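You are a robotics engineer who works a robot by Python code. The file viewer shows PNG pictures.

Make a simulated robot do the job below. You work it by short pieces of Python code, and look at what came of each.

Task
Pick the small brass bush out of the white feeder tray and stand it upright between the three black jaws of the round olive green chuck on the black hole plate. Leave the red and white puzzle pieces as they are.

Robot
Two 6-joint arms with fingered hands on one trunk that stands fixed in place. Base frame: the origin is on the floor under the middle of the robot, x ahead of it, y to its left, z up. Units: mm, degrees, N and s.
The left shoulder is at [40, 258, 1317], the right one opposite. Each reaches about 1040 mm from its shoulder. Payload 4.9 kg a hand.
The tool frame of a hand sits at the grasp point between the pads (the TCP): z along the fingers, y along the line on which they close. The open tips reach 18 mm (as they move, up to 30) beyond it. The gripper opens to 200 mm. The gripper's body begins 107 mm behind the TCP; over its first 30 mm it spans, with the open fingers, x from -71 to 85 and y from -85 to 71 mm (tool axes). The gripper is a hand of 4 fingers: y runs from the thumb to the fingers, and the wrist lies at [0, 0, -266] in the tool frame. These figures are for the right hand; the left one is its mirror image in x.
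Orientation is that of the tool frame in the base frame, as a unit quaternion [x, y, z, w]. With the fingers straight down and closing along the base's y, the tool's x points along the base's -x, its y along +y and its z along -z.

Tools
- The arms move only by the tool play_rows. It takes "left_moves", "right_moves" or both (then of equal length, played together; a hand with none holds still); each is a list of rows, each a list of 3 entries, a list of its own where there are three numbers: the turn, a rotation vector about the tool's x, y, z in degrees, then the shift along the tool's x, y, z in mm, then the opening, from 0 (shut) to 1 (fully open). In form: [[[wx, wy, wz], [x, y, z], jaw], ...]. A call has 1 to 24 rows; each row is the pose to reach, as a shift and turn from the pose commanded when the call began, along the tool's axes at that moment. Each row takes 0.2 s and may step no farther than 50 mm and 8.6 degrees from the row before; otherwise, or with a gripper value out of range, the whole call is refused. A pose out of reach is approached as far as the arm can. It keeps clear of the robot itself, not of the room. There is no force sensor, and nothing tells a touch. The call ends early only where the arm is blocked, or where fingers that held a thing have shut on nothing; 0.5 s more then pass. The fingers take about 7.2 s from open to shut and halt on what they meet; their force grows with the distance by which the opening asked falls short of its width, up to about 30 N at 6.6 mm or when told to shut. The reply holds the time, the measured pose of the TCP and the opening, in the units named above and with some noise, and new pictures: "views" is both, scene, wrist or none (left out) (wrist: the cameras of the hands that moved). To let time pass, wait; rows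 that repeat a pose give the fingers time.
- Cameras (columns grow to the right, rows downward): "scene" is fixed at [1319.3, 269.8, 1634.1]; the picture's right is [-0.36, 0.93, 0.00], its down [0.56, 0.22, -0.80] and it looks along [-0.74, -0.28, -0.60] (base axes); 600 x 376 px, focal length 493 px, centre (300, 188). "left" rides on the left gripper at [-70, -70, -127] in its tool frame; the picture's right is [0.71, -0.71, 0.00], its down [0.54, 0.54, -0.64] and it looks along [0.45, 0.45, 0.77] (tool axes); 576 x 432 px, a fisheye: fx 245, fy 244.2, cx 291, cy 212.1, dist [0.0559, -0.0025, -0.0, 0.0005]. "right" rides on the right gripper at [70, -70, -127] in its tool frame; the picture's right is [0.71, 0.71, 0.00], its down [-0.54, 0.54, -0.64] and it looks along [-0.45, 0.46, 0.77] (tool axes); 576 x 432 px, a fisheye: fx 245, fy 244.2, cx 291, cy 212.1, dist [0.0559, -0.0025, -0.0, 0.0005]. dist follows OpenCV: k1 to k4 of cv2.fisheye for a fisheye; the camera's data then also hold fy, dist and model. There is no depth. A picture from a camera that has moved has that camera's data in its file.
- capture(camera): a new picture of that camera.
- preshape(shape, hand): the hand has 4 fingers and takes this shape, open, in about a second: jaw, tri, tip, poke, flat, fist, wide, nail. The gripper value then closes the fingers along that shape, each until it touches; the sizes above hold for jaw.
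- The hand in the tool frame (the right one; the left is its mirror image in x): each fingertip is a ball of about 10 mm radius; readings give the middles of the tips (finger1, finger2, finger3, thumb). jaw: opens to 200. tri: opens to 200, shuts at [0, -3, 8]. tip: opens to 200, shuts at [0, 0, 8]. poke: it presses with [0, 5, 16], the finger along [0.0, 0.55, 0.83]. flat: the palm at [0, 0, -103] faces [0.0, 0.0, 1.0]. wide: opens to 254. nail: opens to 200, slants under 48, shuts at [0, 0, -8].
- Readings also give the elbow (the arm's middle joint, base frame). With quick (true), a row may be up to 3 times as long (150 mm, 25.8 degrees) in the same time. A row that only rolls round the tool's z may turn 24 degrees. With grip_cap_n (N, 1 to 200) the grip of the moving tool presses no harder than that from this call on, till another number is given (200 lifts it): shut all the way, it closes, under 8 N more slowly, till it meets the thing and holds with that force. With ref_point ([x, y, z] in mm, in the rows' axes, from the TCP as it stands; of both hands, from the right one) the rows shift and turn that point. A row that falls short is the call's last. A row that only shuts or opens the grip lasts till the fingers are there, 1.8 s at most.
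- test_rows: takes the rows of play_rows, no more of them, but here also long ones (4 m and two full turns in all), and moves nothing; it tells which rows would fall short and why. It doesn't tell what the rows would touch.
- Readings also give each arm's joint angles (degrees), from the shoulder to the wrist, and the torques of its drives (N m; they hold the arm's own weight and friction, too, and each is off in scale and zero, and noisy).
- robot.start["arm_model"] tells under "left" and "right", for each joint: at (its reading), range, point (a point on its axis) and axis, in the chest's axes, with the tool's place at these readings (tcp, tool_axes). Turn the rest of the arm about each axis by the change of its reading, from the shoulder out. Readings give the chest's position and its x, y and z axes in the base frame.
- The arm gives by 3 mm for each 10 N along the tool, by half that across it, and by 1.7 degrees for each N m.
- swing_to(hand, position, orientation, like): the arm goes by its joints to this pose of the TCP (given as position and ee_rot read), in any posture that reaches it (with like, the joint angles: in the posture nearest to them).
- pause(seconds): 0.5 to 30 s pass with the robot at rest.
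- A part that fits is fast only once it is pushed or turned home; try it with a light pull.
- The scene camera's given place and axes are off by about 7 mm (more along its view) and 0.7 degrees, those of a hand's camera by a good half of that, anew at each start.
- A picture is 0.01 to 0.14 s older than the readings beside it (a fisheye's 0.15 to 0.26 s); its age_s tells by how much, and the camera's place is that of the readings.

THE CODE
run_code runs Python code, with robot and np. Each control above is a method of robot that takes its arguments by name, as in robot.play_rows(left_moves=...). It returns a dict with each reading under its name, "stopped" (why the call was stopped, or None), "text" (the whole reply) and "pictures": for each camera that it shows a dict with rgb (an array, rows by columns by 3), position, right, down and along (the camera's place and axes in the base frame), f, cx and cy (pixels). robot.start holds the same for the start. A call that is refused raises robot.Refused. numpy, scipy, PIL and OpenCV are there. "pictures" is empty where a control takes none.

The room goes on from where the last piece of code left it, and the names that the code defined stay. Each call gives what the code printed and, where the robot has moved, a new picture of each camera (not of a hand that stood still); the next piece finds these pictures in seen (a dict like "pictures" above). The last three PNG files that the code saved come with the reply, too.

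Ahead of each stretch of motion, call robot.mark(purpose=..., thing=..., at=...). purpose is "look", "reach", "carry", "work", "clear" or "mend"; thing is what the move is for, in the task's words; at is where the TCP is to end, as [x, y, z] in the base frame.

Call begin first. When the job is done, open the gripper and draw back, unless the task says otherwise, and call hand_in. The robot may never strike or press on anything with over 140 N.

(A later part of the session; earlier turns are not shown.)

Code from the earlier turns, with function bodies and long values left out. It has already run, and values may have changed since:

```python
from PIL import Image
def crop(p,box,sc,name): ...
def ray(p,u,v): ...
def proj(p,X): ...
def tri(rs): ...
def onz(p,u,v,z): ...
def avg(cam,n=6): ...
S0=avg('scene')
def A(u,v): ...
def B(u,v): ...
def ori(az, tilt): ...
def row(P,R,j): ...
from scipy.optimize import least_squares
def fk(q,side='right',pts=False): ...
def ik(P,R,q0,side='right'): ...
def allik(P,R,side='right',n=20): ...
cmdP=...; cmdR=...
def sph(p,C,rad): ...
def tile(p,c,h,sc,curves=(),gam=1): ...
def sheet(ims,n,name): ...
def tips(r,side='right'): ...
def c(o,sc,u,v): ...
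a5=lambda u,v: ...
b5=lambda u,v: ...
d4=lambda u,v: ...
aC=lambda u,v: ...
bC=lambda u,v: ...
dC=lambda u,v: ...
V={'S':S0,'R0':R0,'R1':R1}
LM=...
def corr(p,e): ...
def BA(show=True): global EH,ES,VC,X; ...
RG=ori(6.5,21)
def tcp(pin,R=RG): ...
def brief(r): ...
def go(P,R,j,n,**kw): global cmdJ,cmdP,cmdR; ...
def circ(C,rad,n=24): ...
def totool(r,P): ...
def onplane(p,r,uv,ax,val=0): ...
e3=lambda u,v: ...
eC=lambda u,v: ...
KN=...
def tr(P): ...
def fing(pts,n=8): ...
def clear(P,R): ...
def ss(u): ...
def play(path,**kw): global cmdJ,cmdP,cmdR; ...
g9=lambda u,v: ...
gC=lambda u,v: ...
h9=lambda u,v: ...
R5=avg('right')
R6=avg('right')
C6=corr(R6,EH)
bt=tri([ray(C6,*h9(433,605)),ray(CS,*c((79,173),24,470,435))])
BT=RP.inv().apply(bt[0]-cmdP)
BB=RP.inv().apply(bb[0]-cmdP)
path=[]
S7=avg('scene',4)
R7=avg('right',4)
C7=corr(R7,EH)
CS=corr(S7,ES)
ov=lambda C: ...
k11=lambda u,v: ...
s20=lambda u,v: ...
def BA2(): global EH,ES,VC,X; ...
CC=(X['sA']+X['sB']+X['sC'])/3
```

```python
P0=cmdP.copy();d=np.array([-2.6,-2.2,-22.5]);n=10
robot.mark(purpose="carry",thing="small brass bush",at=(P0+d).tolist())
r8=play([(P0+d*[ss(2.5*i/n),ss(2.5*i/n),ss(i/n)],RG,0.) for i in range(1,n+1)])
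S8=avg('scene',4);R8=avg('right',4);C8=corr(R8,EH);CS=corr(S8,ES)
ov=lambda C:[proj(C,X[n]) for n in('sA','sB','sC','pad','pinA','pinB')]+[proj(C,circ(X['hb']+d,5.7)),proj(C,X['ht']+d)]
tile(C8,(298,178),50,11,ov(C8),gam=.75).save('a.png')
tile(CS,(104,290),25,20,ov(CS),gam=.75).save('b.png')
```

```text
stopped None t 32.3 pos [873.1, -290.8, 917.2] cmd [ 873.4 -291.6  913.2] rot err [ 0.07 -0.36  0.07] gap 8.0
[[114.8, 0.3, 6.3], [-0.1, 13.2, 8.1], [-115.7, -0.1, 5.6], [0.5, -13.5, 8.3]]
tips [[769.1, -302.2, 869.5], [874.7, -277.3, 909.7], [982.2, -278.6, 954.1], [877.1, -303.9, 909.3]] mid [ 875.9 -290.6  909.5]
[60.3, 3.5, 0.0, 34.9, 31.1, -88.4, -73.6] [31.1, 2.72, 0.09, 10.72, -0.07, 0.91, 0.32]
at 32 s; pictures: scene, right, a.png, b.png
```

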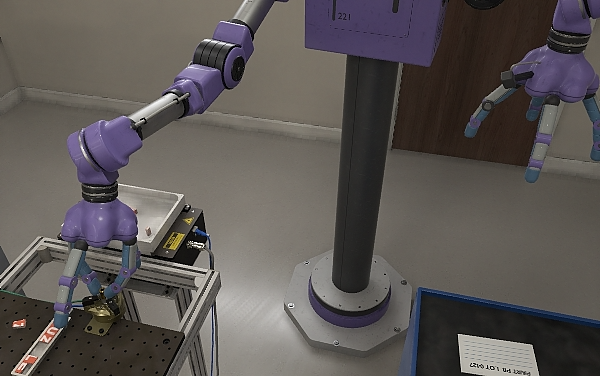

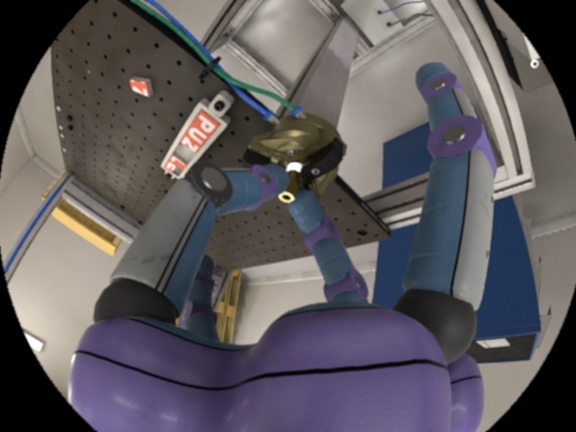

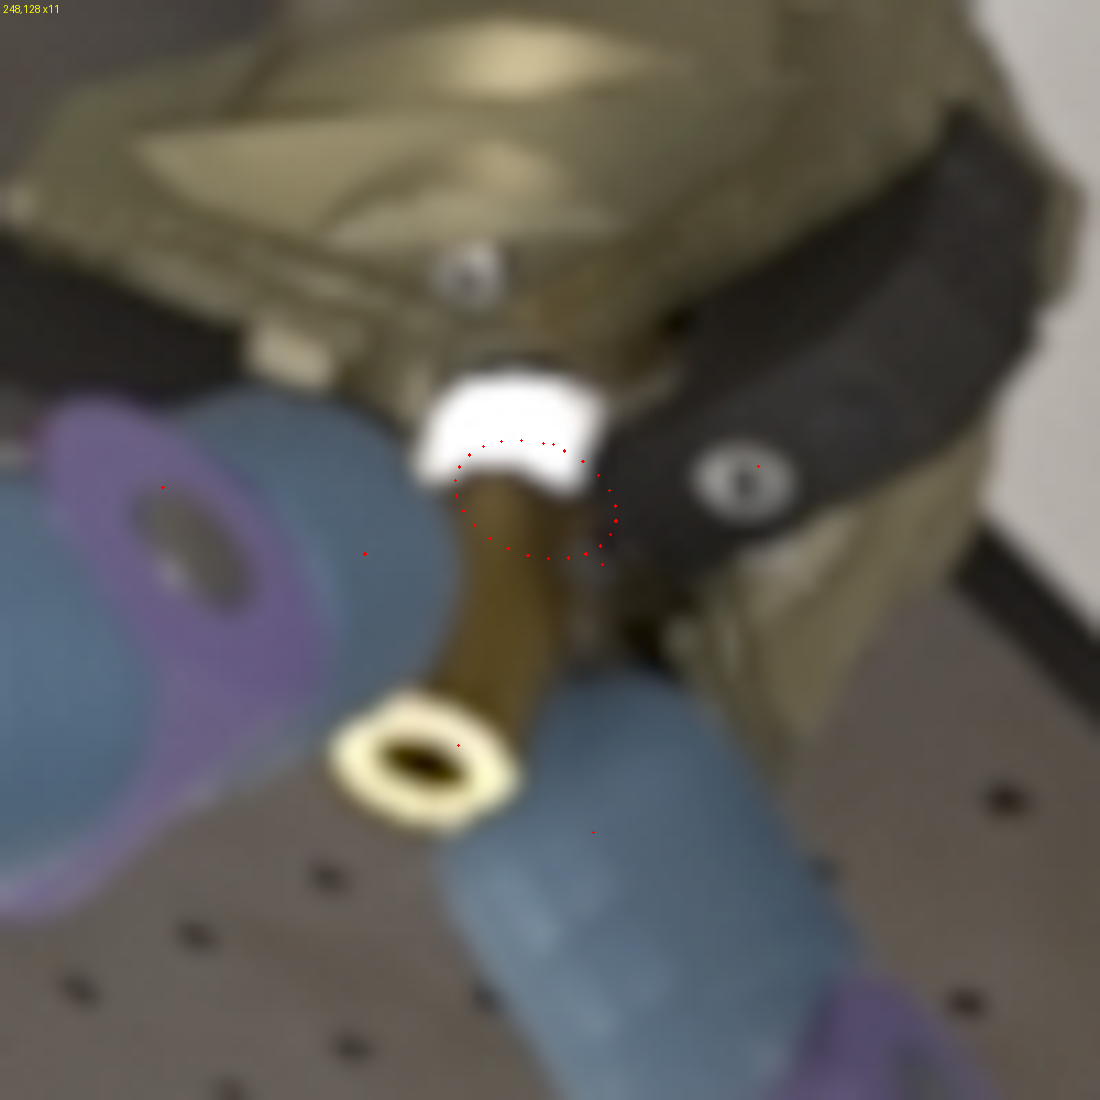

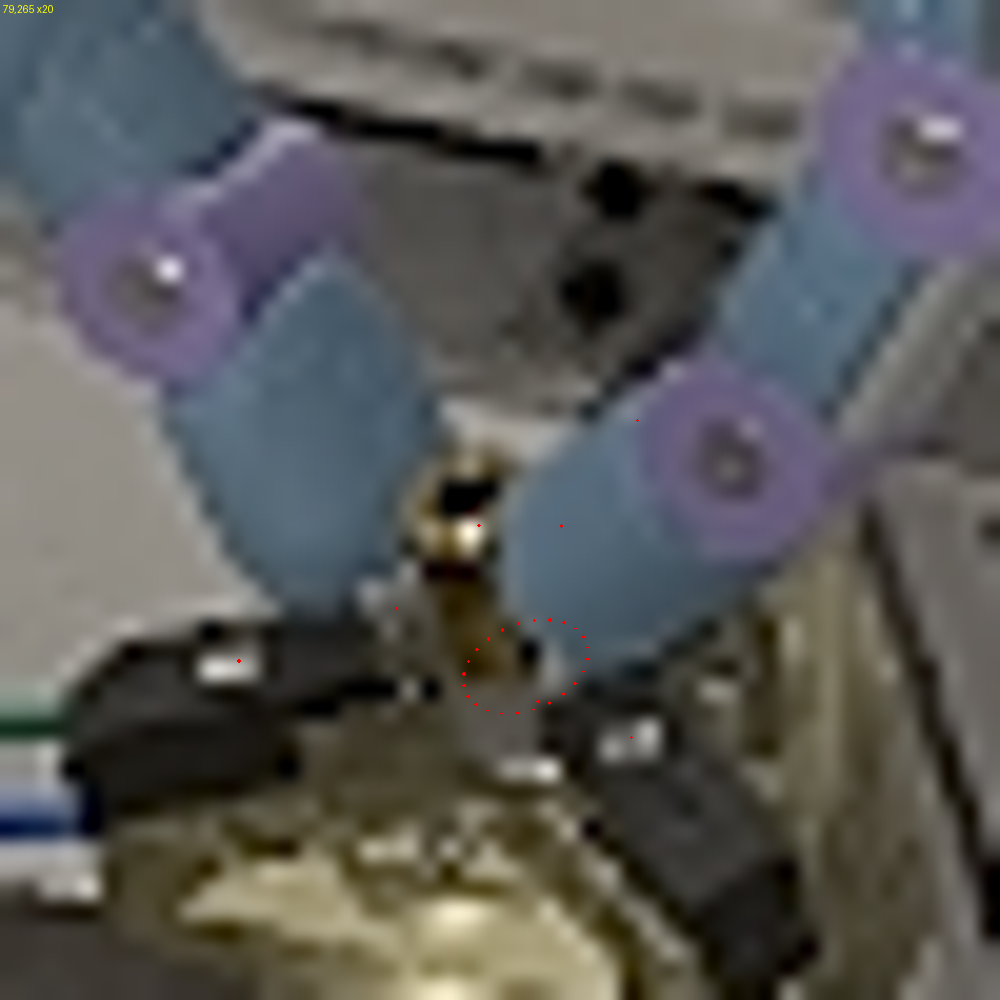

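```python
m11=lambda u,v:c((248,128),11,u,v)
sm=tri([ray(VC['R7'],*k11(551,143)[1]),ray(VC['R3'],*gC(425,537)[1])]);print(sm)
def f(e):
    C=corr(C8,e);return np.r_[e/[1.5,1.5,1.5,.12,.12,.12],(proj(C,X['sA'])[0]-m11(744,482))/.3,(proj(C,sm[0])[0]-m11(468,279))/.5]
e=least_squares(f,np.zeros(6)).x;C8c=corr(C8,e);print(e.round(2),C8c['position']-VC['R7']['position'])
print('top',tri([ray(C8c,*m11(424,762)),ray(VC['S'],*s20(466,496)[1])]))
print('bot',tri([ray(C8c,*m11(507,524)),ray(VC['S'],*s20(508,642)[1])]))
dd=np.abs(R8['rgb'].astype(int)-R7['rgb'].astype(int))
Image.fromarray(np.clip(dd*5,0,255).astype(np.uint8)).resize((1152,864)).save('a.png')
sheet([tile(R,(290,190),35,8,gam=.7) for R in(R5,R6,R7,R8)],2,'b.png')
```

```text
(array([ 871.5, -304.8,  882.1]), [0.2, 0.2])
[ 0.85 -0.88  0.    0.01  0.02 -0.  ] [ -4.08817784  -4.65465177 -19.93820229]
top (array([ 876.7, -290.7,  911.2]), [0.2, 0.2])
bot (array([ 877. , -291.2,  890.2]), [0.2, 0.2])
at 32 s; pictures: a.png, b.png
```

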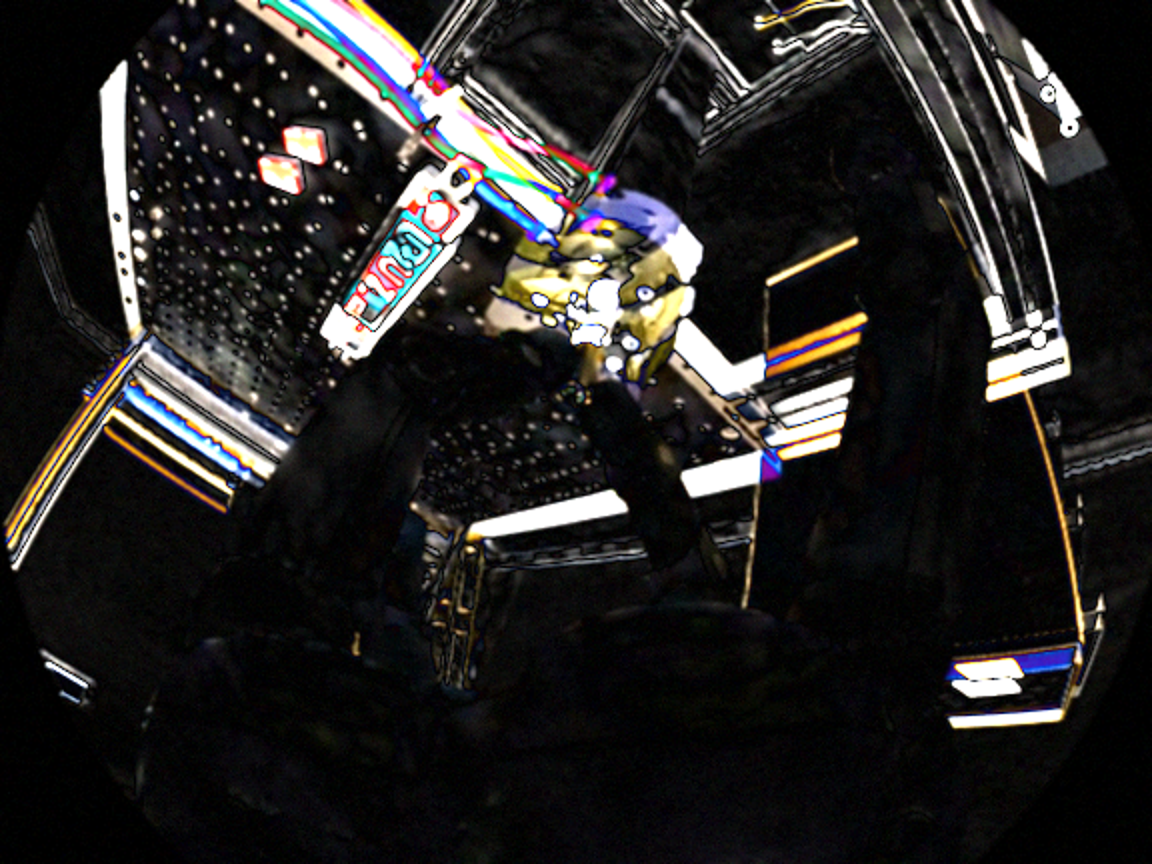

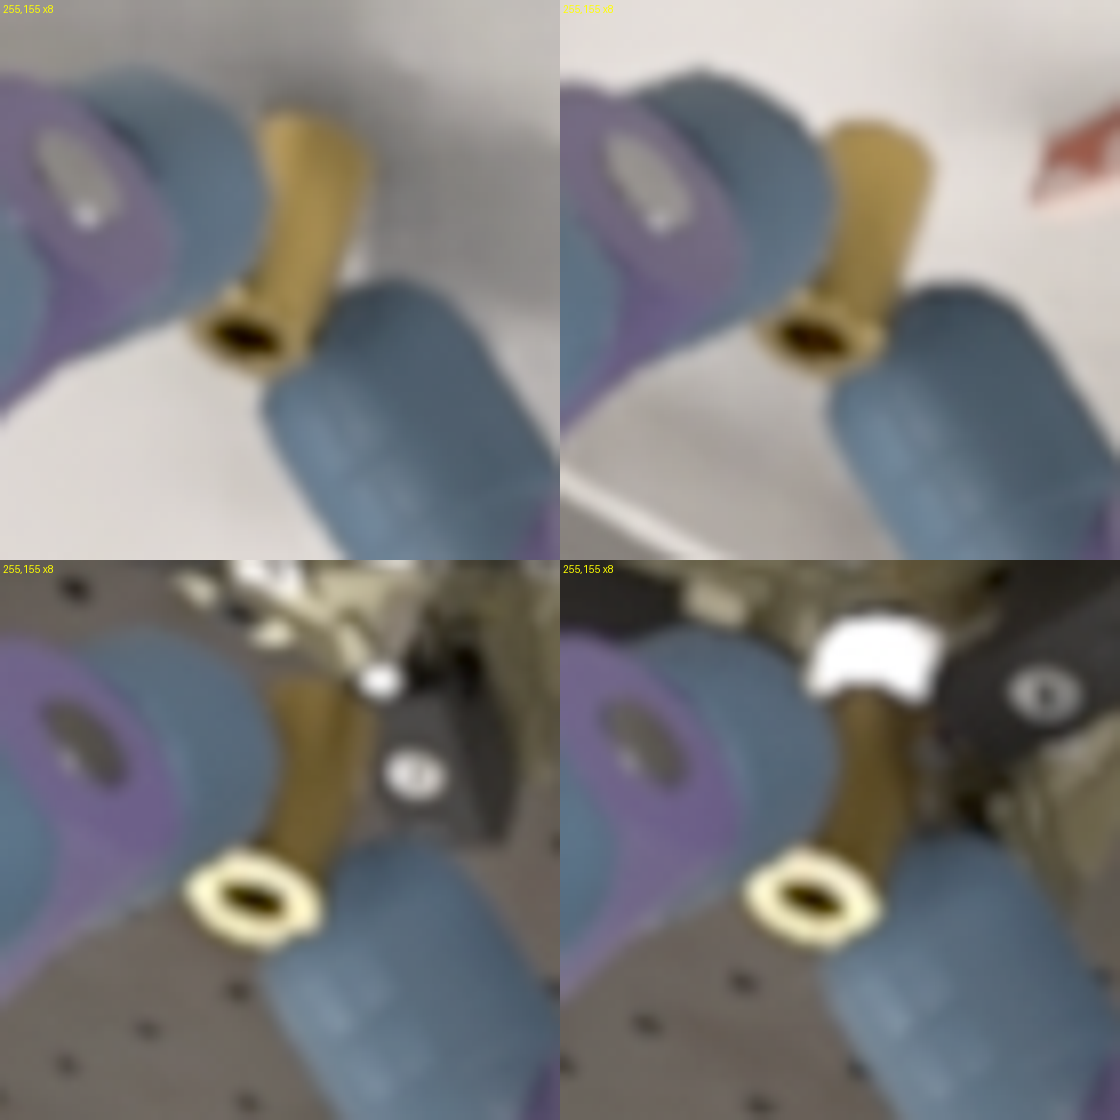

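```python
P9=cmdP+[0.5,0.9,1.5]
robot.mark(purpose="clear",thing="small brass bush",at=P9.tolist())
r9=play([(cmdP+(P9-cmdP)*.6,RG,0.),(P9,RG,0.),(P9,RG,0.),(P9,RG,.07)])
S9=avg('scene',4);R9=avg('right',4);C9=corr(R9,EH);CS=corr(S9,ES)
ov=lambda C:[proj(C,X[n]) for n in('sA','sB','sC')]+[proj(C,circ([877.7,-289.5,882.2],5.7)),proj(C,[877.7,-289.5,903.9])]
tile(C9,(298,178),50,11,ov(C9),gam=.75).save('a.png')
tile(CS,(104,290),25,20,ov(CS),gam=.75).save('b.png')
```

```text
stopped None t 34.0 pos [874.3, -291.0, 914.6] cmd [ 873.9 -290.7  914.7] rot err [ 0.18 -0.24  0.05] gap 13.7
[[114.8, 0.3, 6.3], [-0.2, 14.8, 6.8], [-115.7, -0.1, 5.6], [0.0, -15.2, 8.3]]
tips [[770.2, -302.5, 867.1], [875.3, -276.0, 908.3], [983.5, -278.8, 951.3], [879.0, -305.8, 906.9]] mid [ 877.1 -290.9  907.6]
[60.4, 3.4, 0.0, 34.5, 30.8, -88.2, -73.6] [32.25, 1.37, -0.19, 11.69, 0.1, 0.72, 0.42]
at 34 s; pictures: scene, right, a.png, b.png
```

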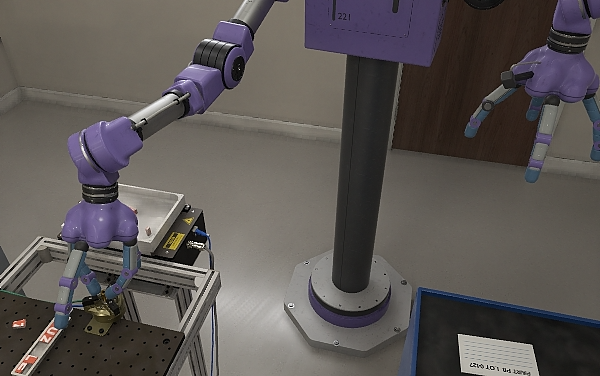

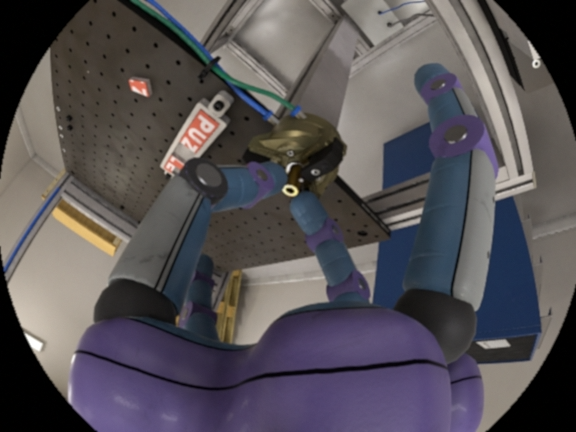

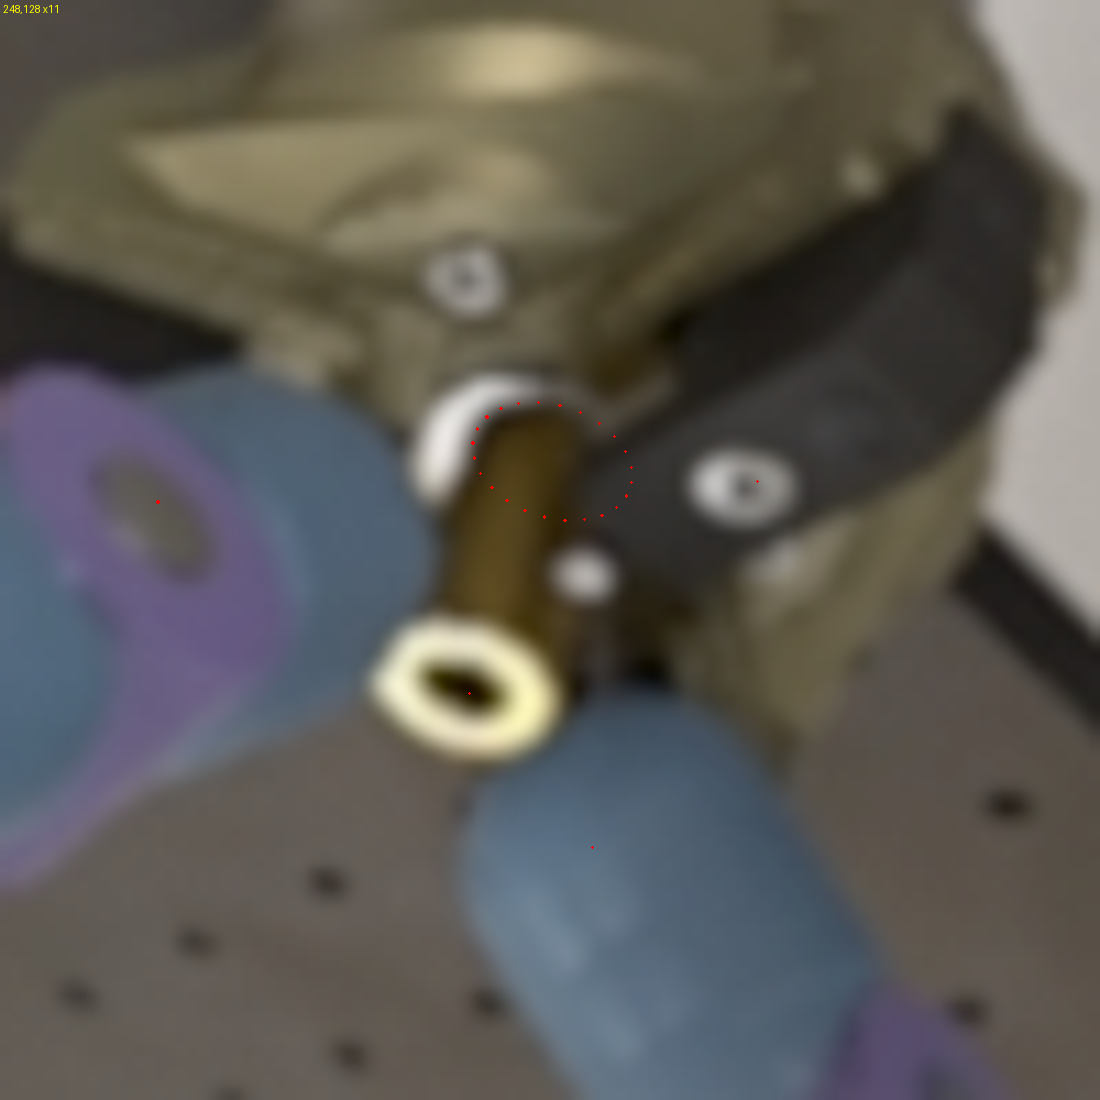

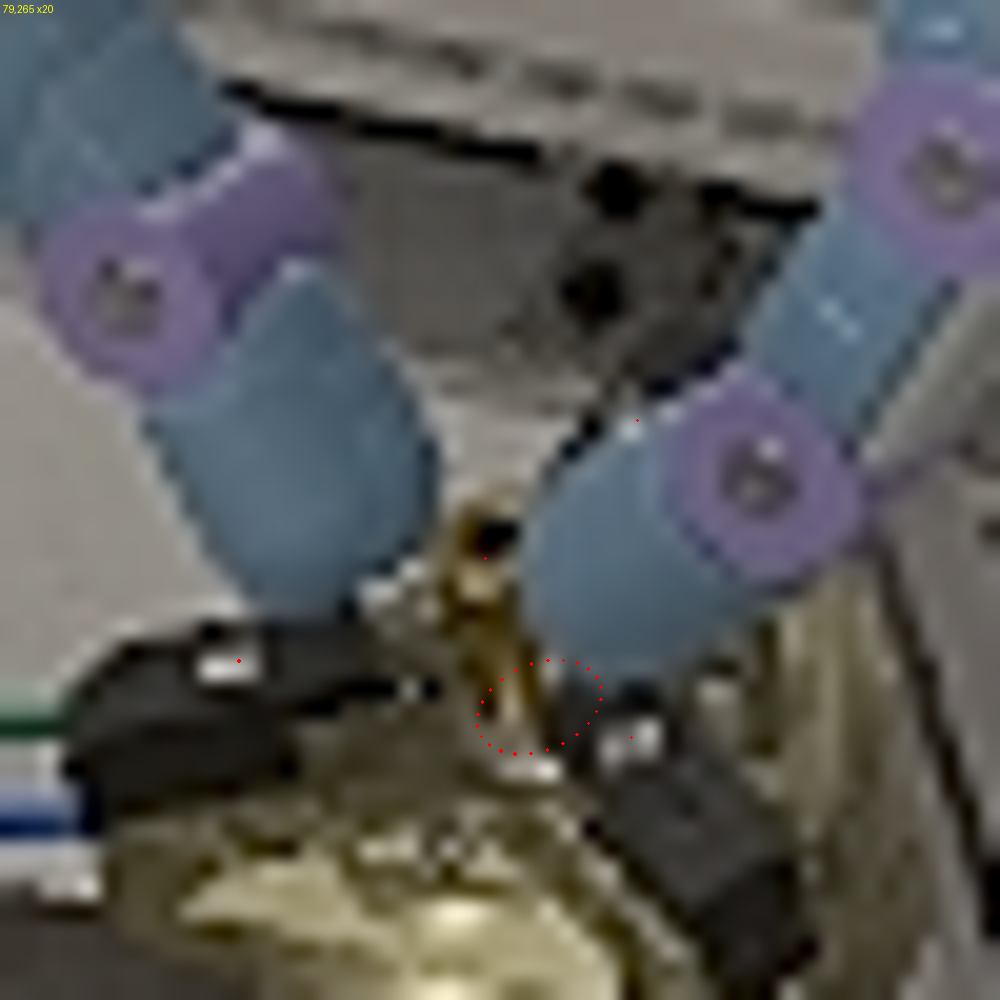

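```python
P0=cmdP.copy();n=20;Pe=P0+[-45,-5,125]
path=[(P0+np.array([-45,-5,125])*[ss((i/n-.3)/.7),ss((i/n-.3)/.7),ss(i/n)],RG,.07+.55*i/n) for i in range(1,n+1)]
t=robot.test_rows(right_moves=[row(*p) for p in path])['text'];print(t)
if t.startswith('every'):
    robot.mark(purpose="clear",thing="small brass bush",at=Pe.tolist())
    r10=play(path)
    S10=avg('scene');R10=avg('right');C10=corr(R10,EH);CS=corr(S10,ES)
    tile(C10,proj(C10,[877.7,-289.5,893])[0],30,16,gam=.75).save('a.png')
    tile(CS,(104,295),25,20,gam=.75).save('b.png')
    sheet([Image.fromarray(p['rgb']).crop((0,170,230,376)).resize((690,618),Image.BICUBIC) for p in(S0,S10)],2,'c.png')
```

```text
every row is in reach
right fingertips at the last pose, as now bent (base frame): [[724.0, -308.0, 993.0], [830.0, -280.0, 1033.0], [939.0, -283.0, 1076.0], [834.0, -310.0, 1032.0]]
stopped None t 38.5 pos [829.7, -296.5, 1038.2] cmd [ 828.9 -295.7 1039.7] rot err [ 0.18 -0.24  0.05] gap 123.6
[[146.1, -0.1, -13.2], [-0.3, 70.9, 7.9], [-145.8, 0.1, -13.1], [0.5, -71.5, 8.2]]
tips [[689.6, -312.4, 997.6], [824.9, -225.7, 1030.8], [960.0, -281.6, 1103.2], [840.1, -367.3, 1030.6]] mid [ 832.5 -296.5 1030.7]
[55.6, 4.6, 0.0, 61.5, 46.1, -118.7, -57.8] [33.03, 2.07, -0.22, 11.3, 0.0, 0.84, 0.38]
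at 38 s; pictures: scene, right, a.png, b.png, c.png
```

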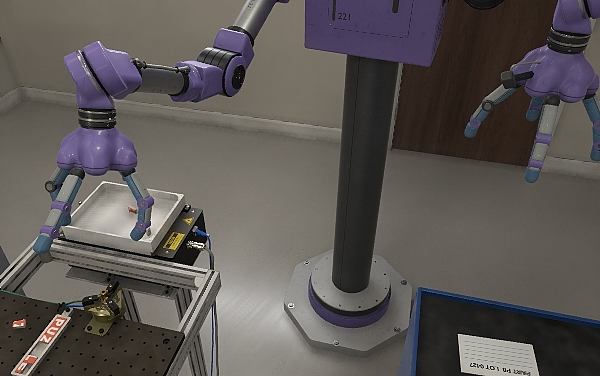

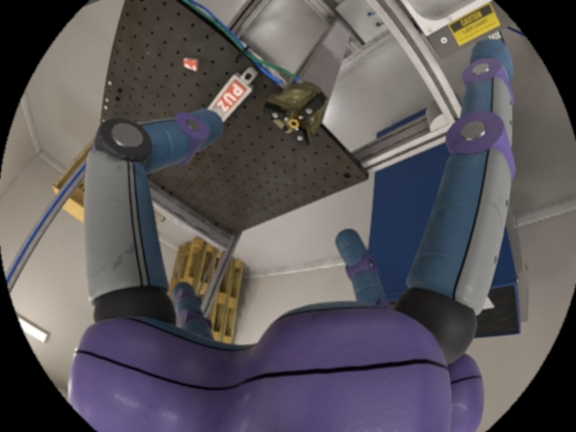

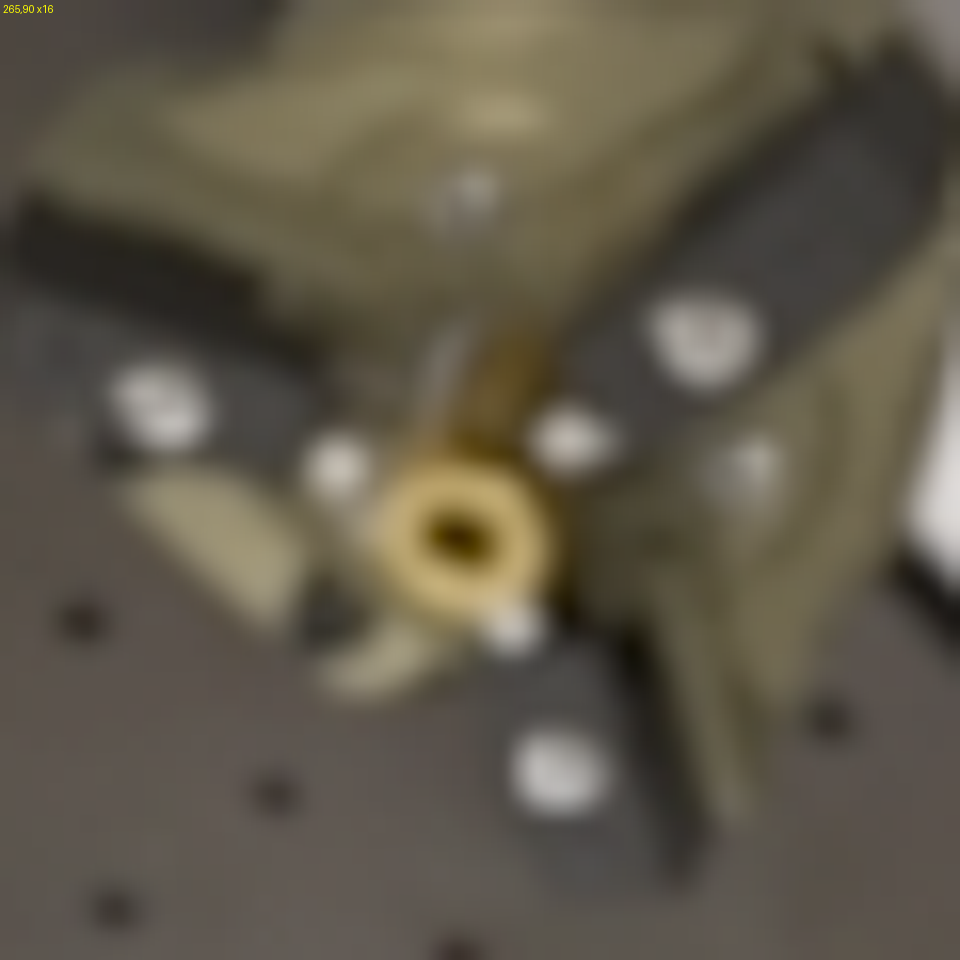

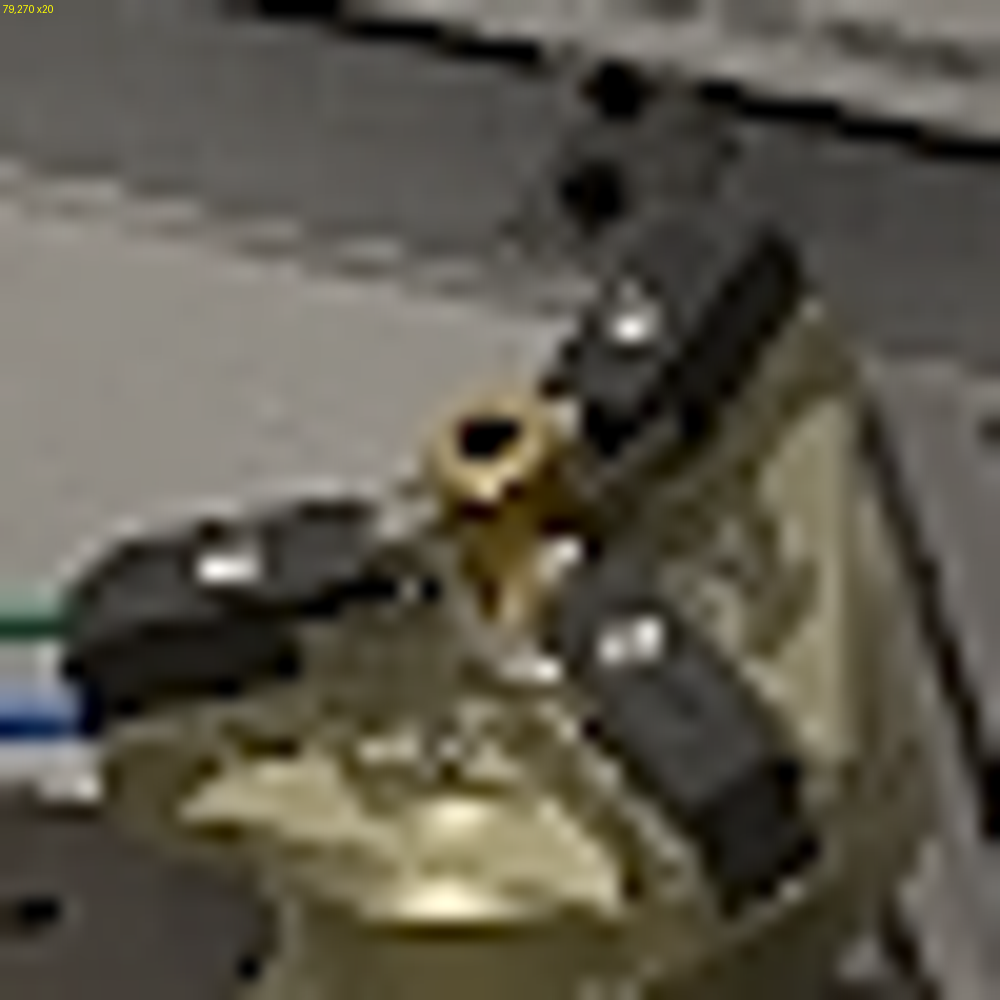

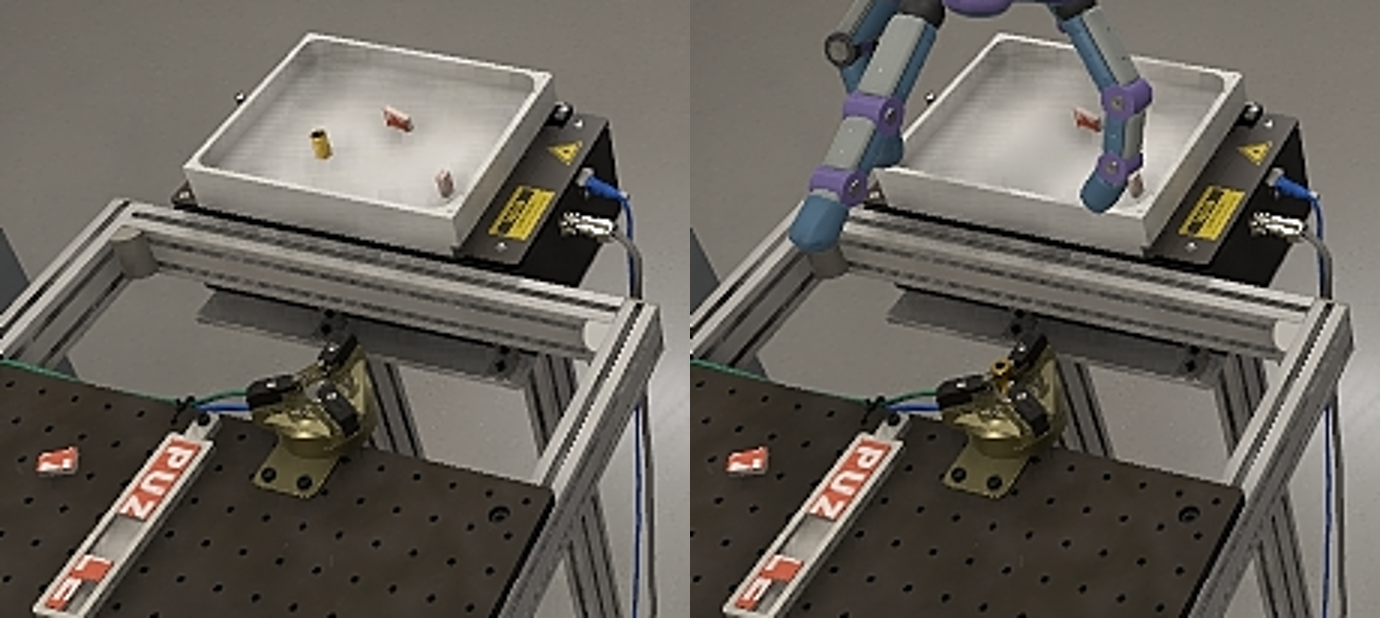

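```python
z16=lambda u,v:c((265,90),16,u,v)
def f(e):
    C=corr(C10,e);return np.concatenate([e/[1.5,1.5,1.5,.12,.12,.12]]+[(proj(C,X[k])[0]-z16(*uv))/.3 for k,uv in[('sA',(706,337)),('sB',(161,407)),('sC',(560,771))]])
Cc=corr(C10,least_squares(f,np.zeros(6)).x)
print(tri([ray(Cc,*z16(462,540)),ray(VC['S'],*c((79,270),20,490,441))]),'axis',CC.round(1),'expected top z',882.3+21.7)
```

```text
(array([ 875.8, -290.3,  904. ]), [0.1, 0.1]) axis [ 877.7 -289.4  897.3] expected top z 904.0
at 38 s; pictures: none, as the robot has not moved
```

Request:
hand_in()

```text
Handed in.
```

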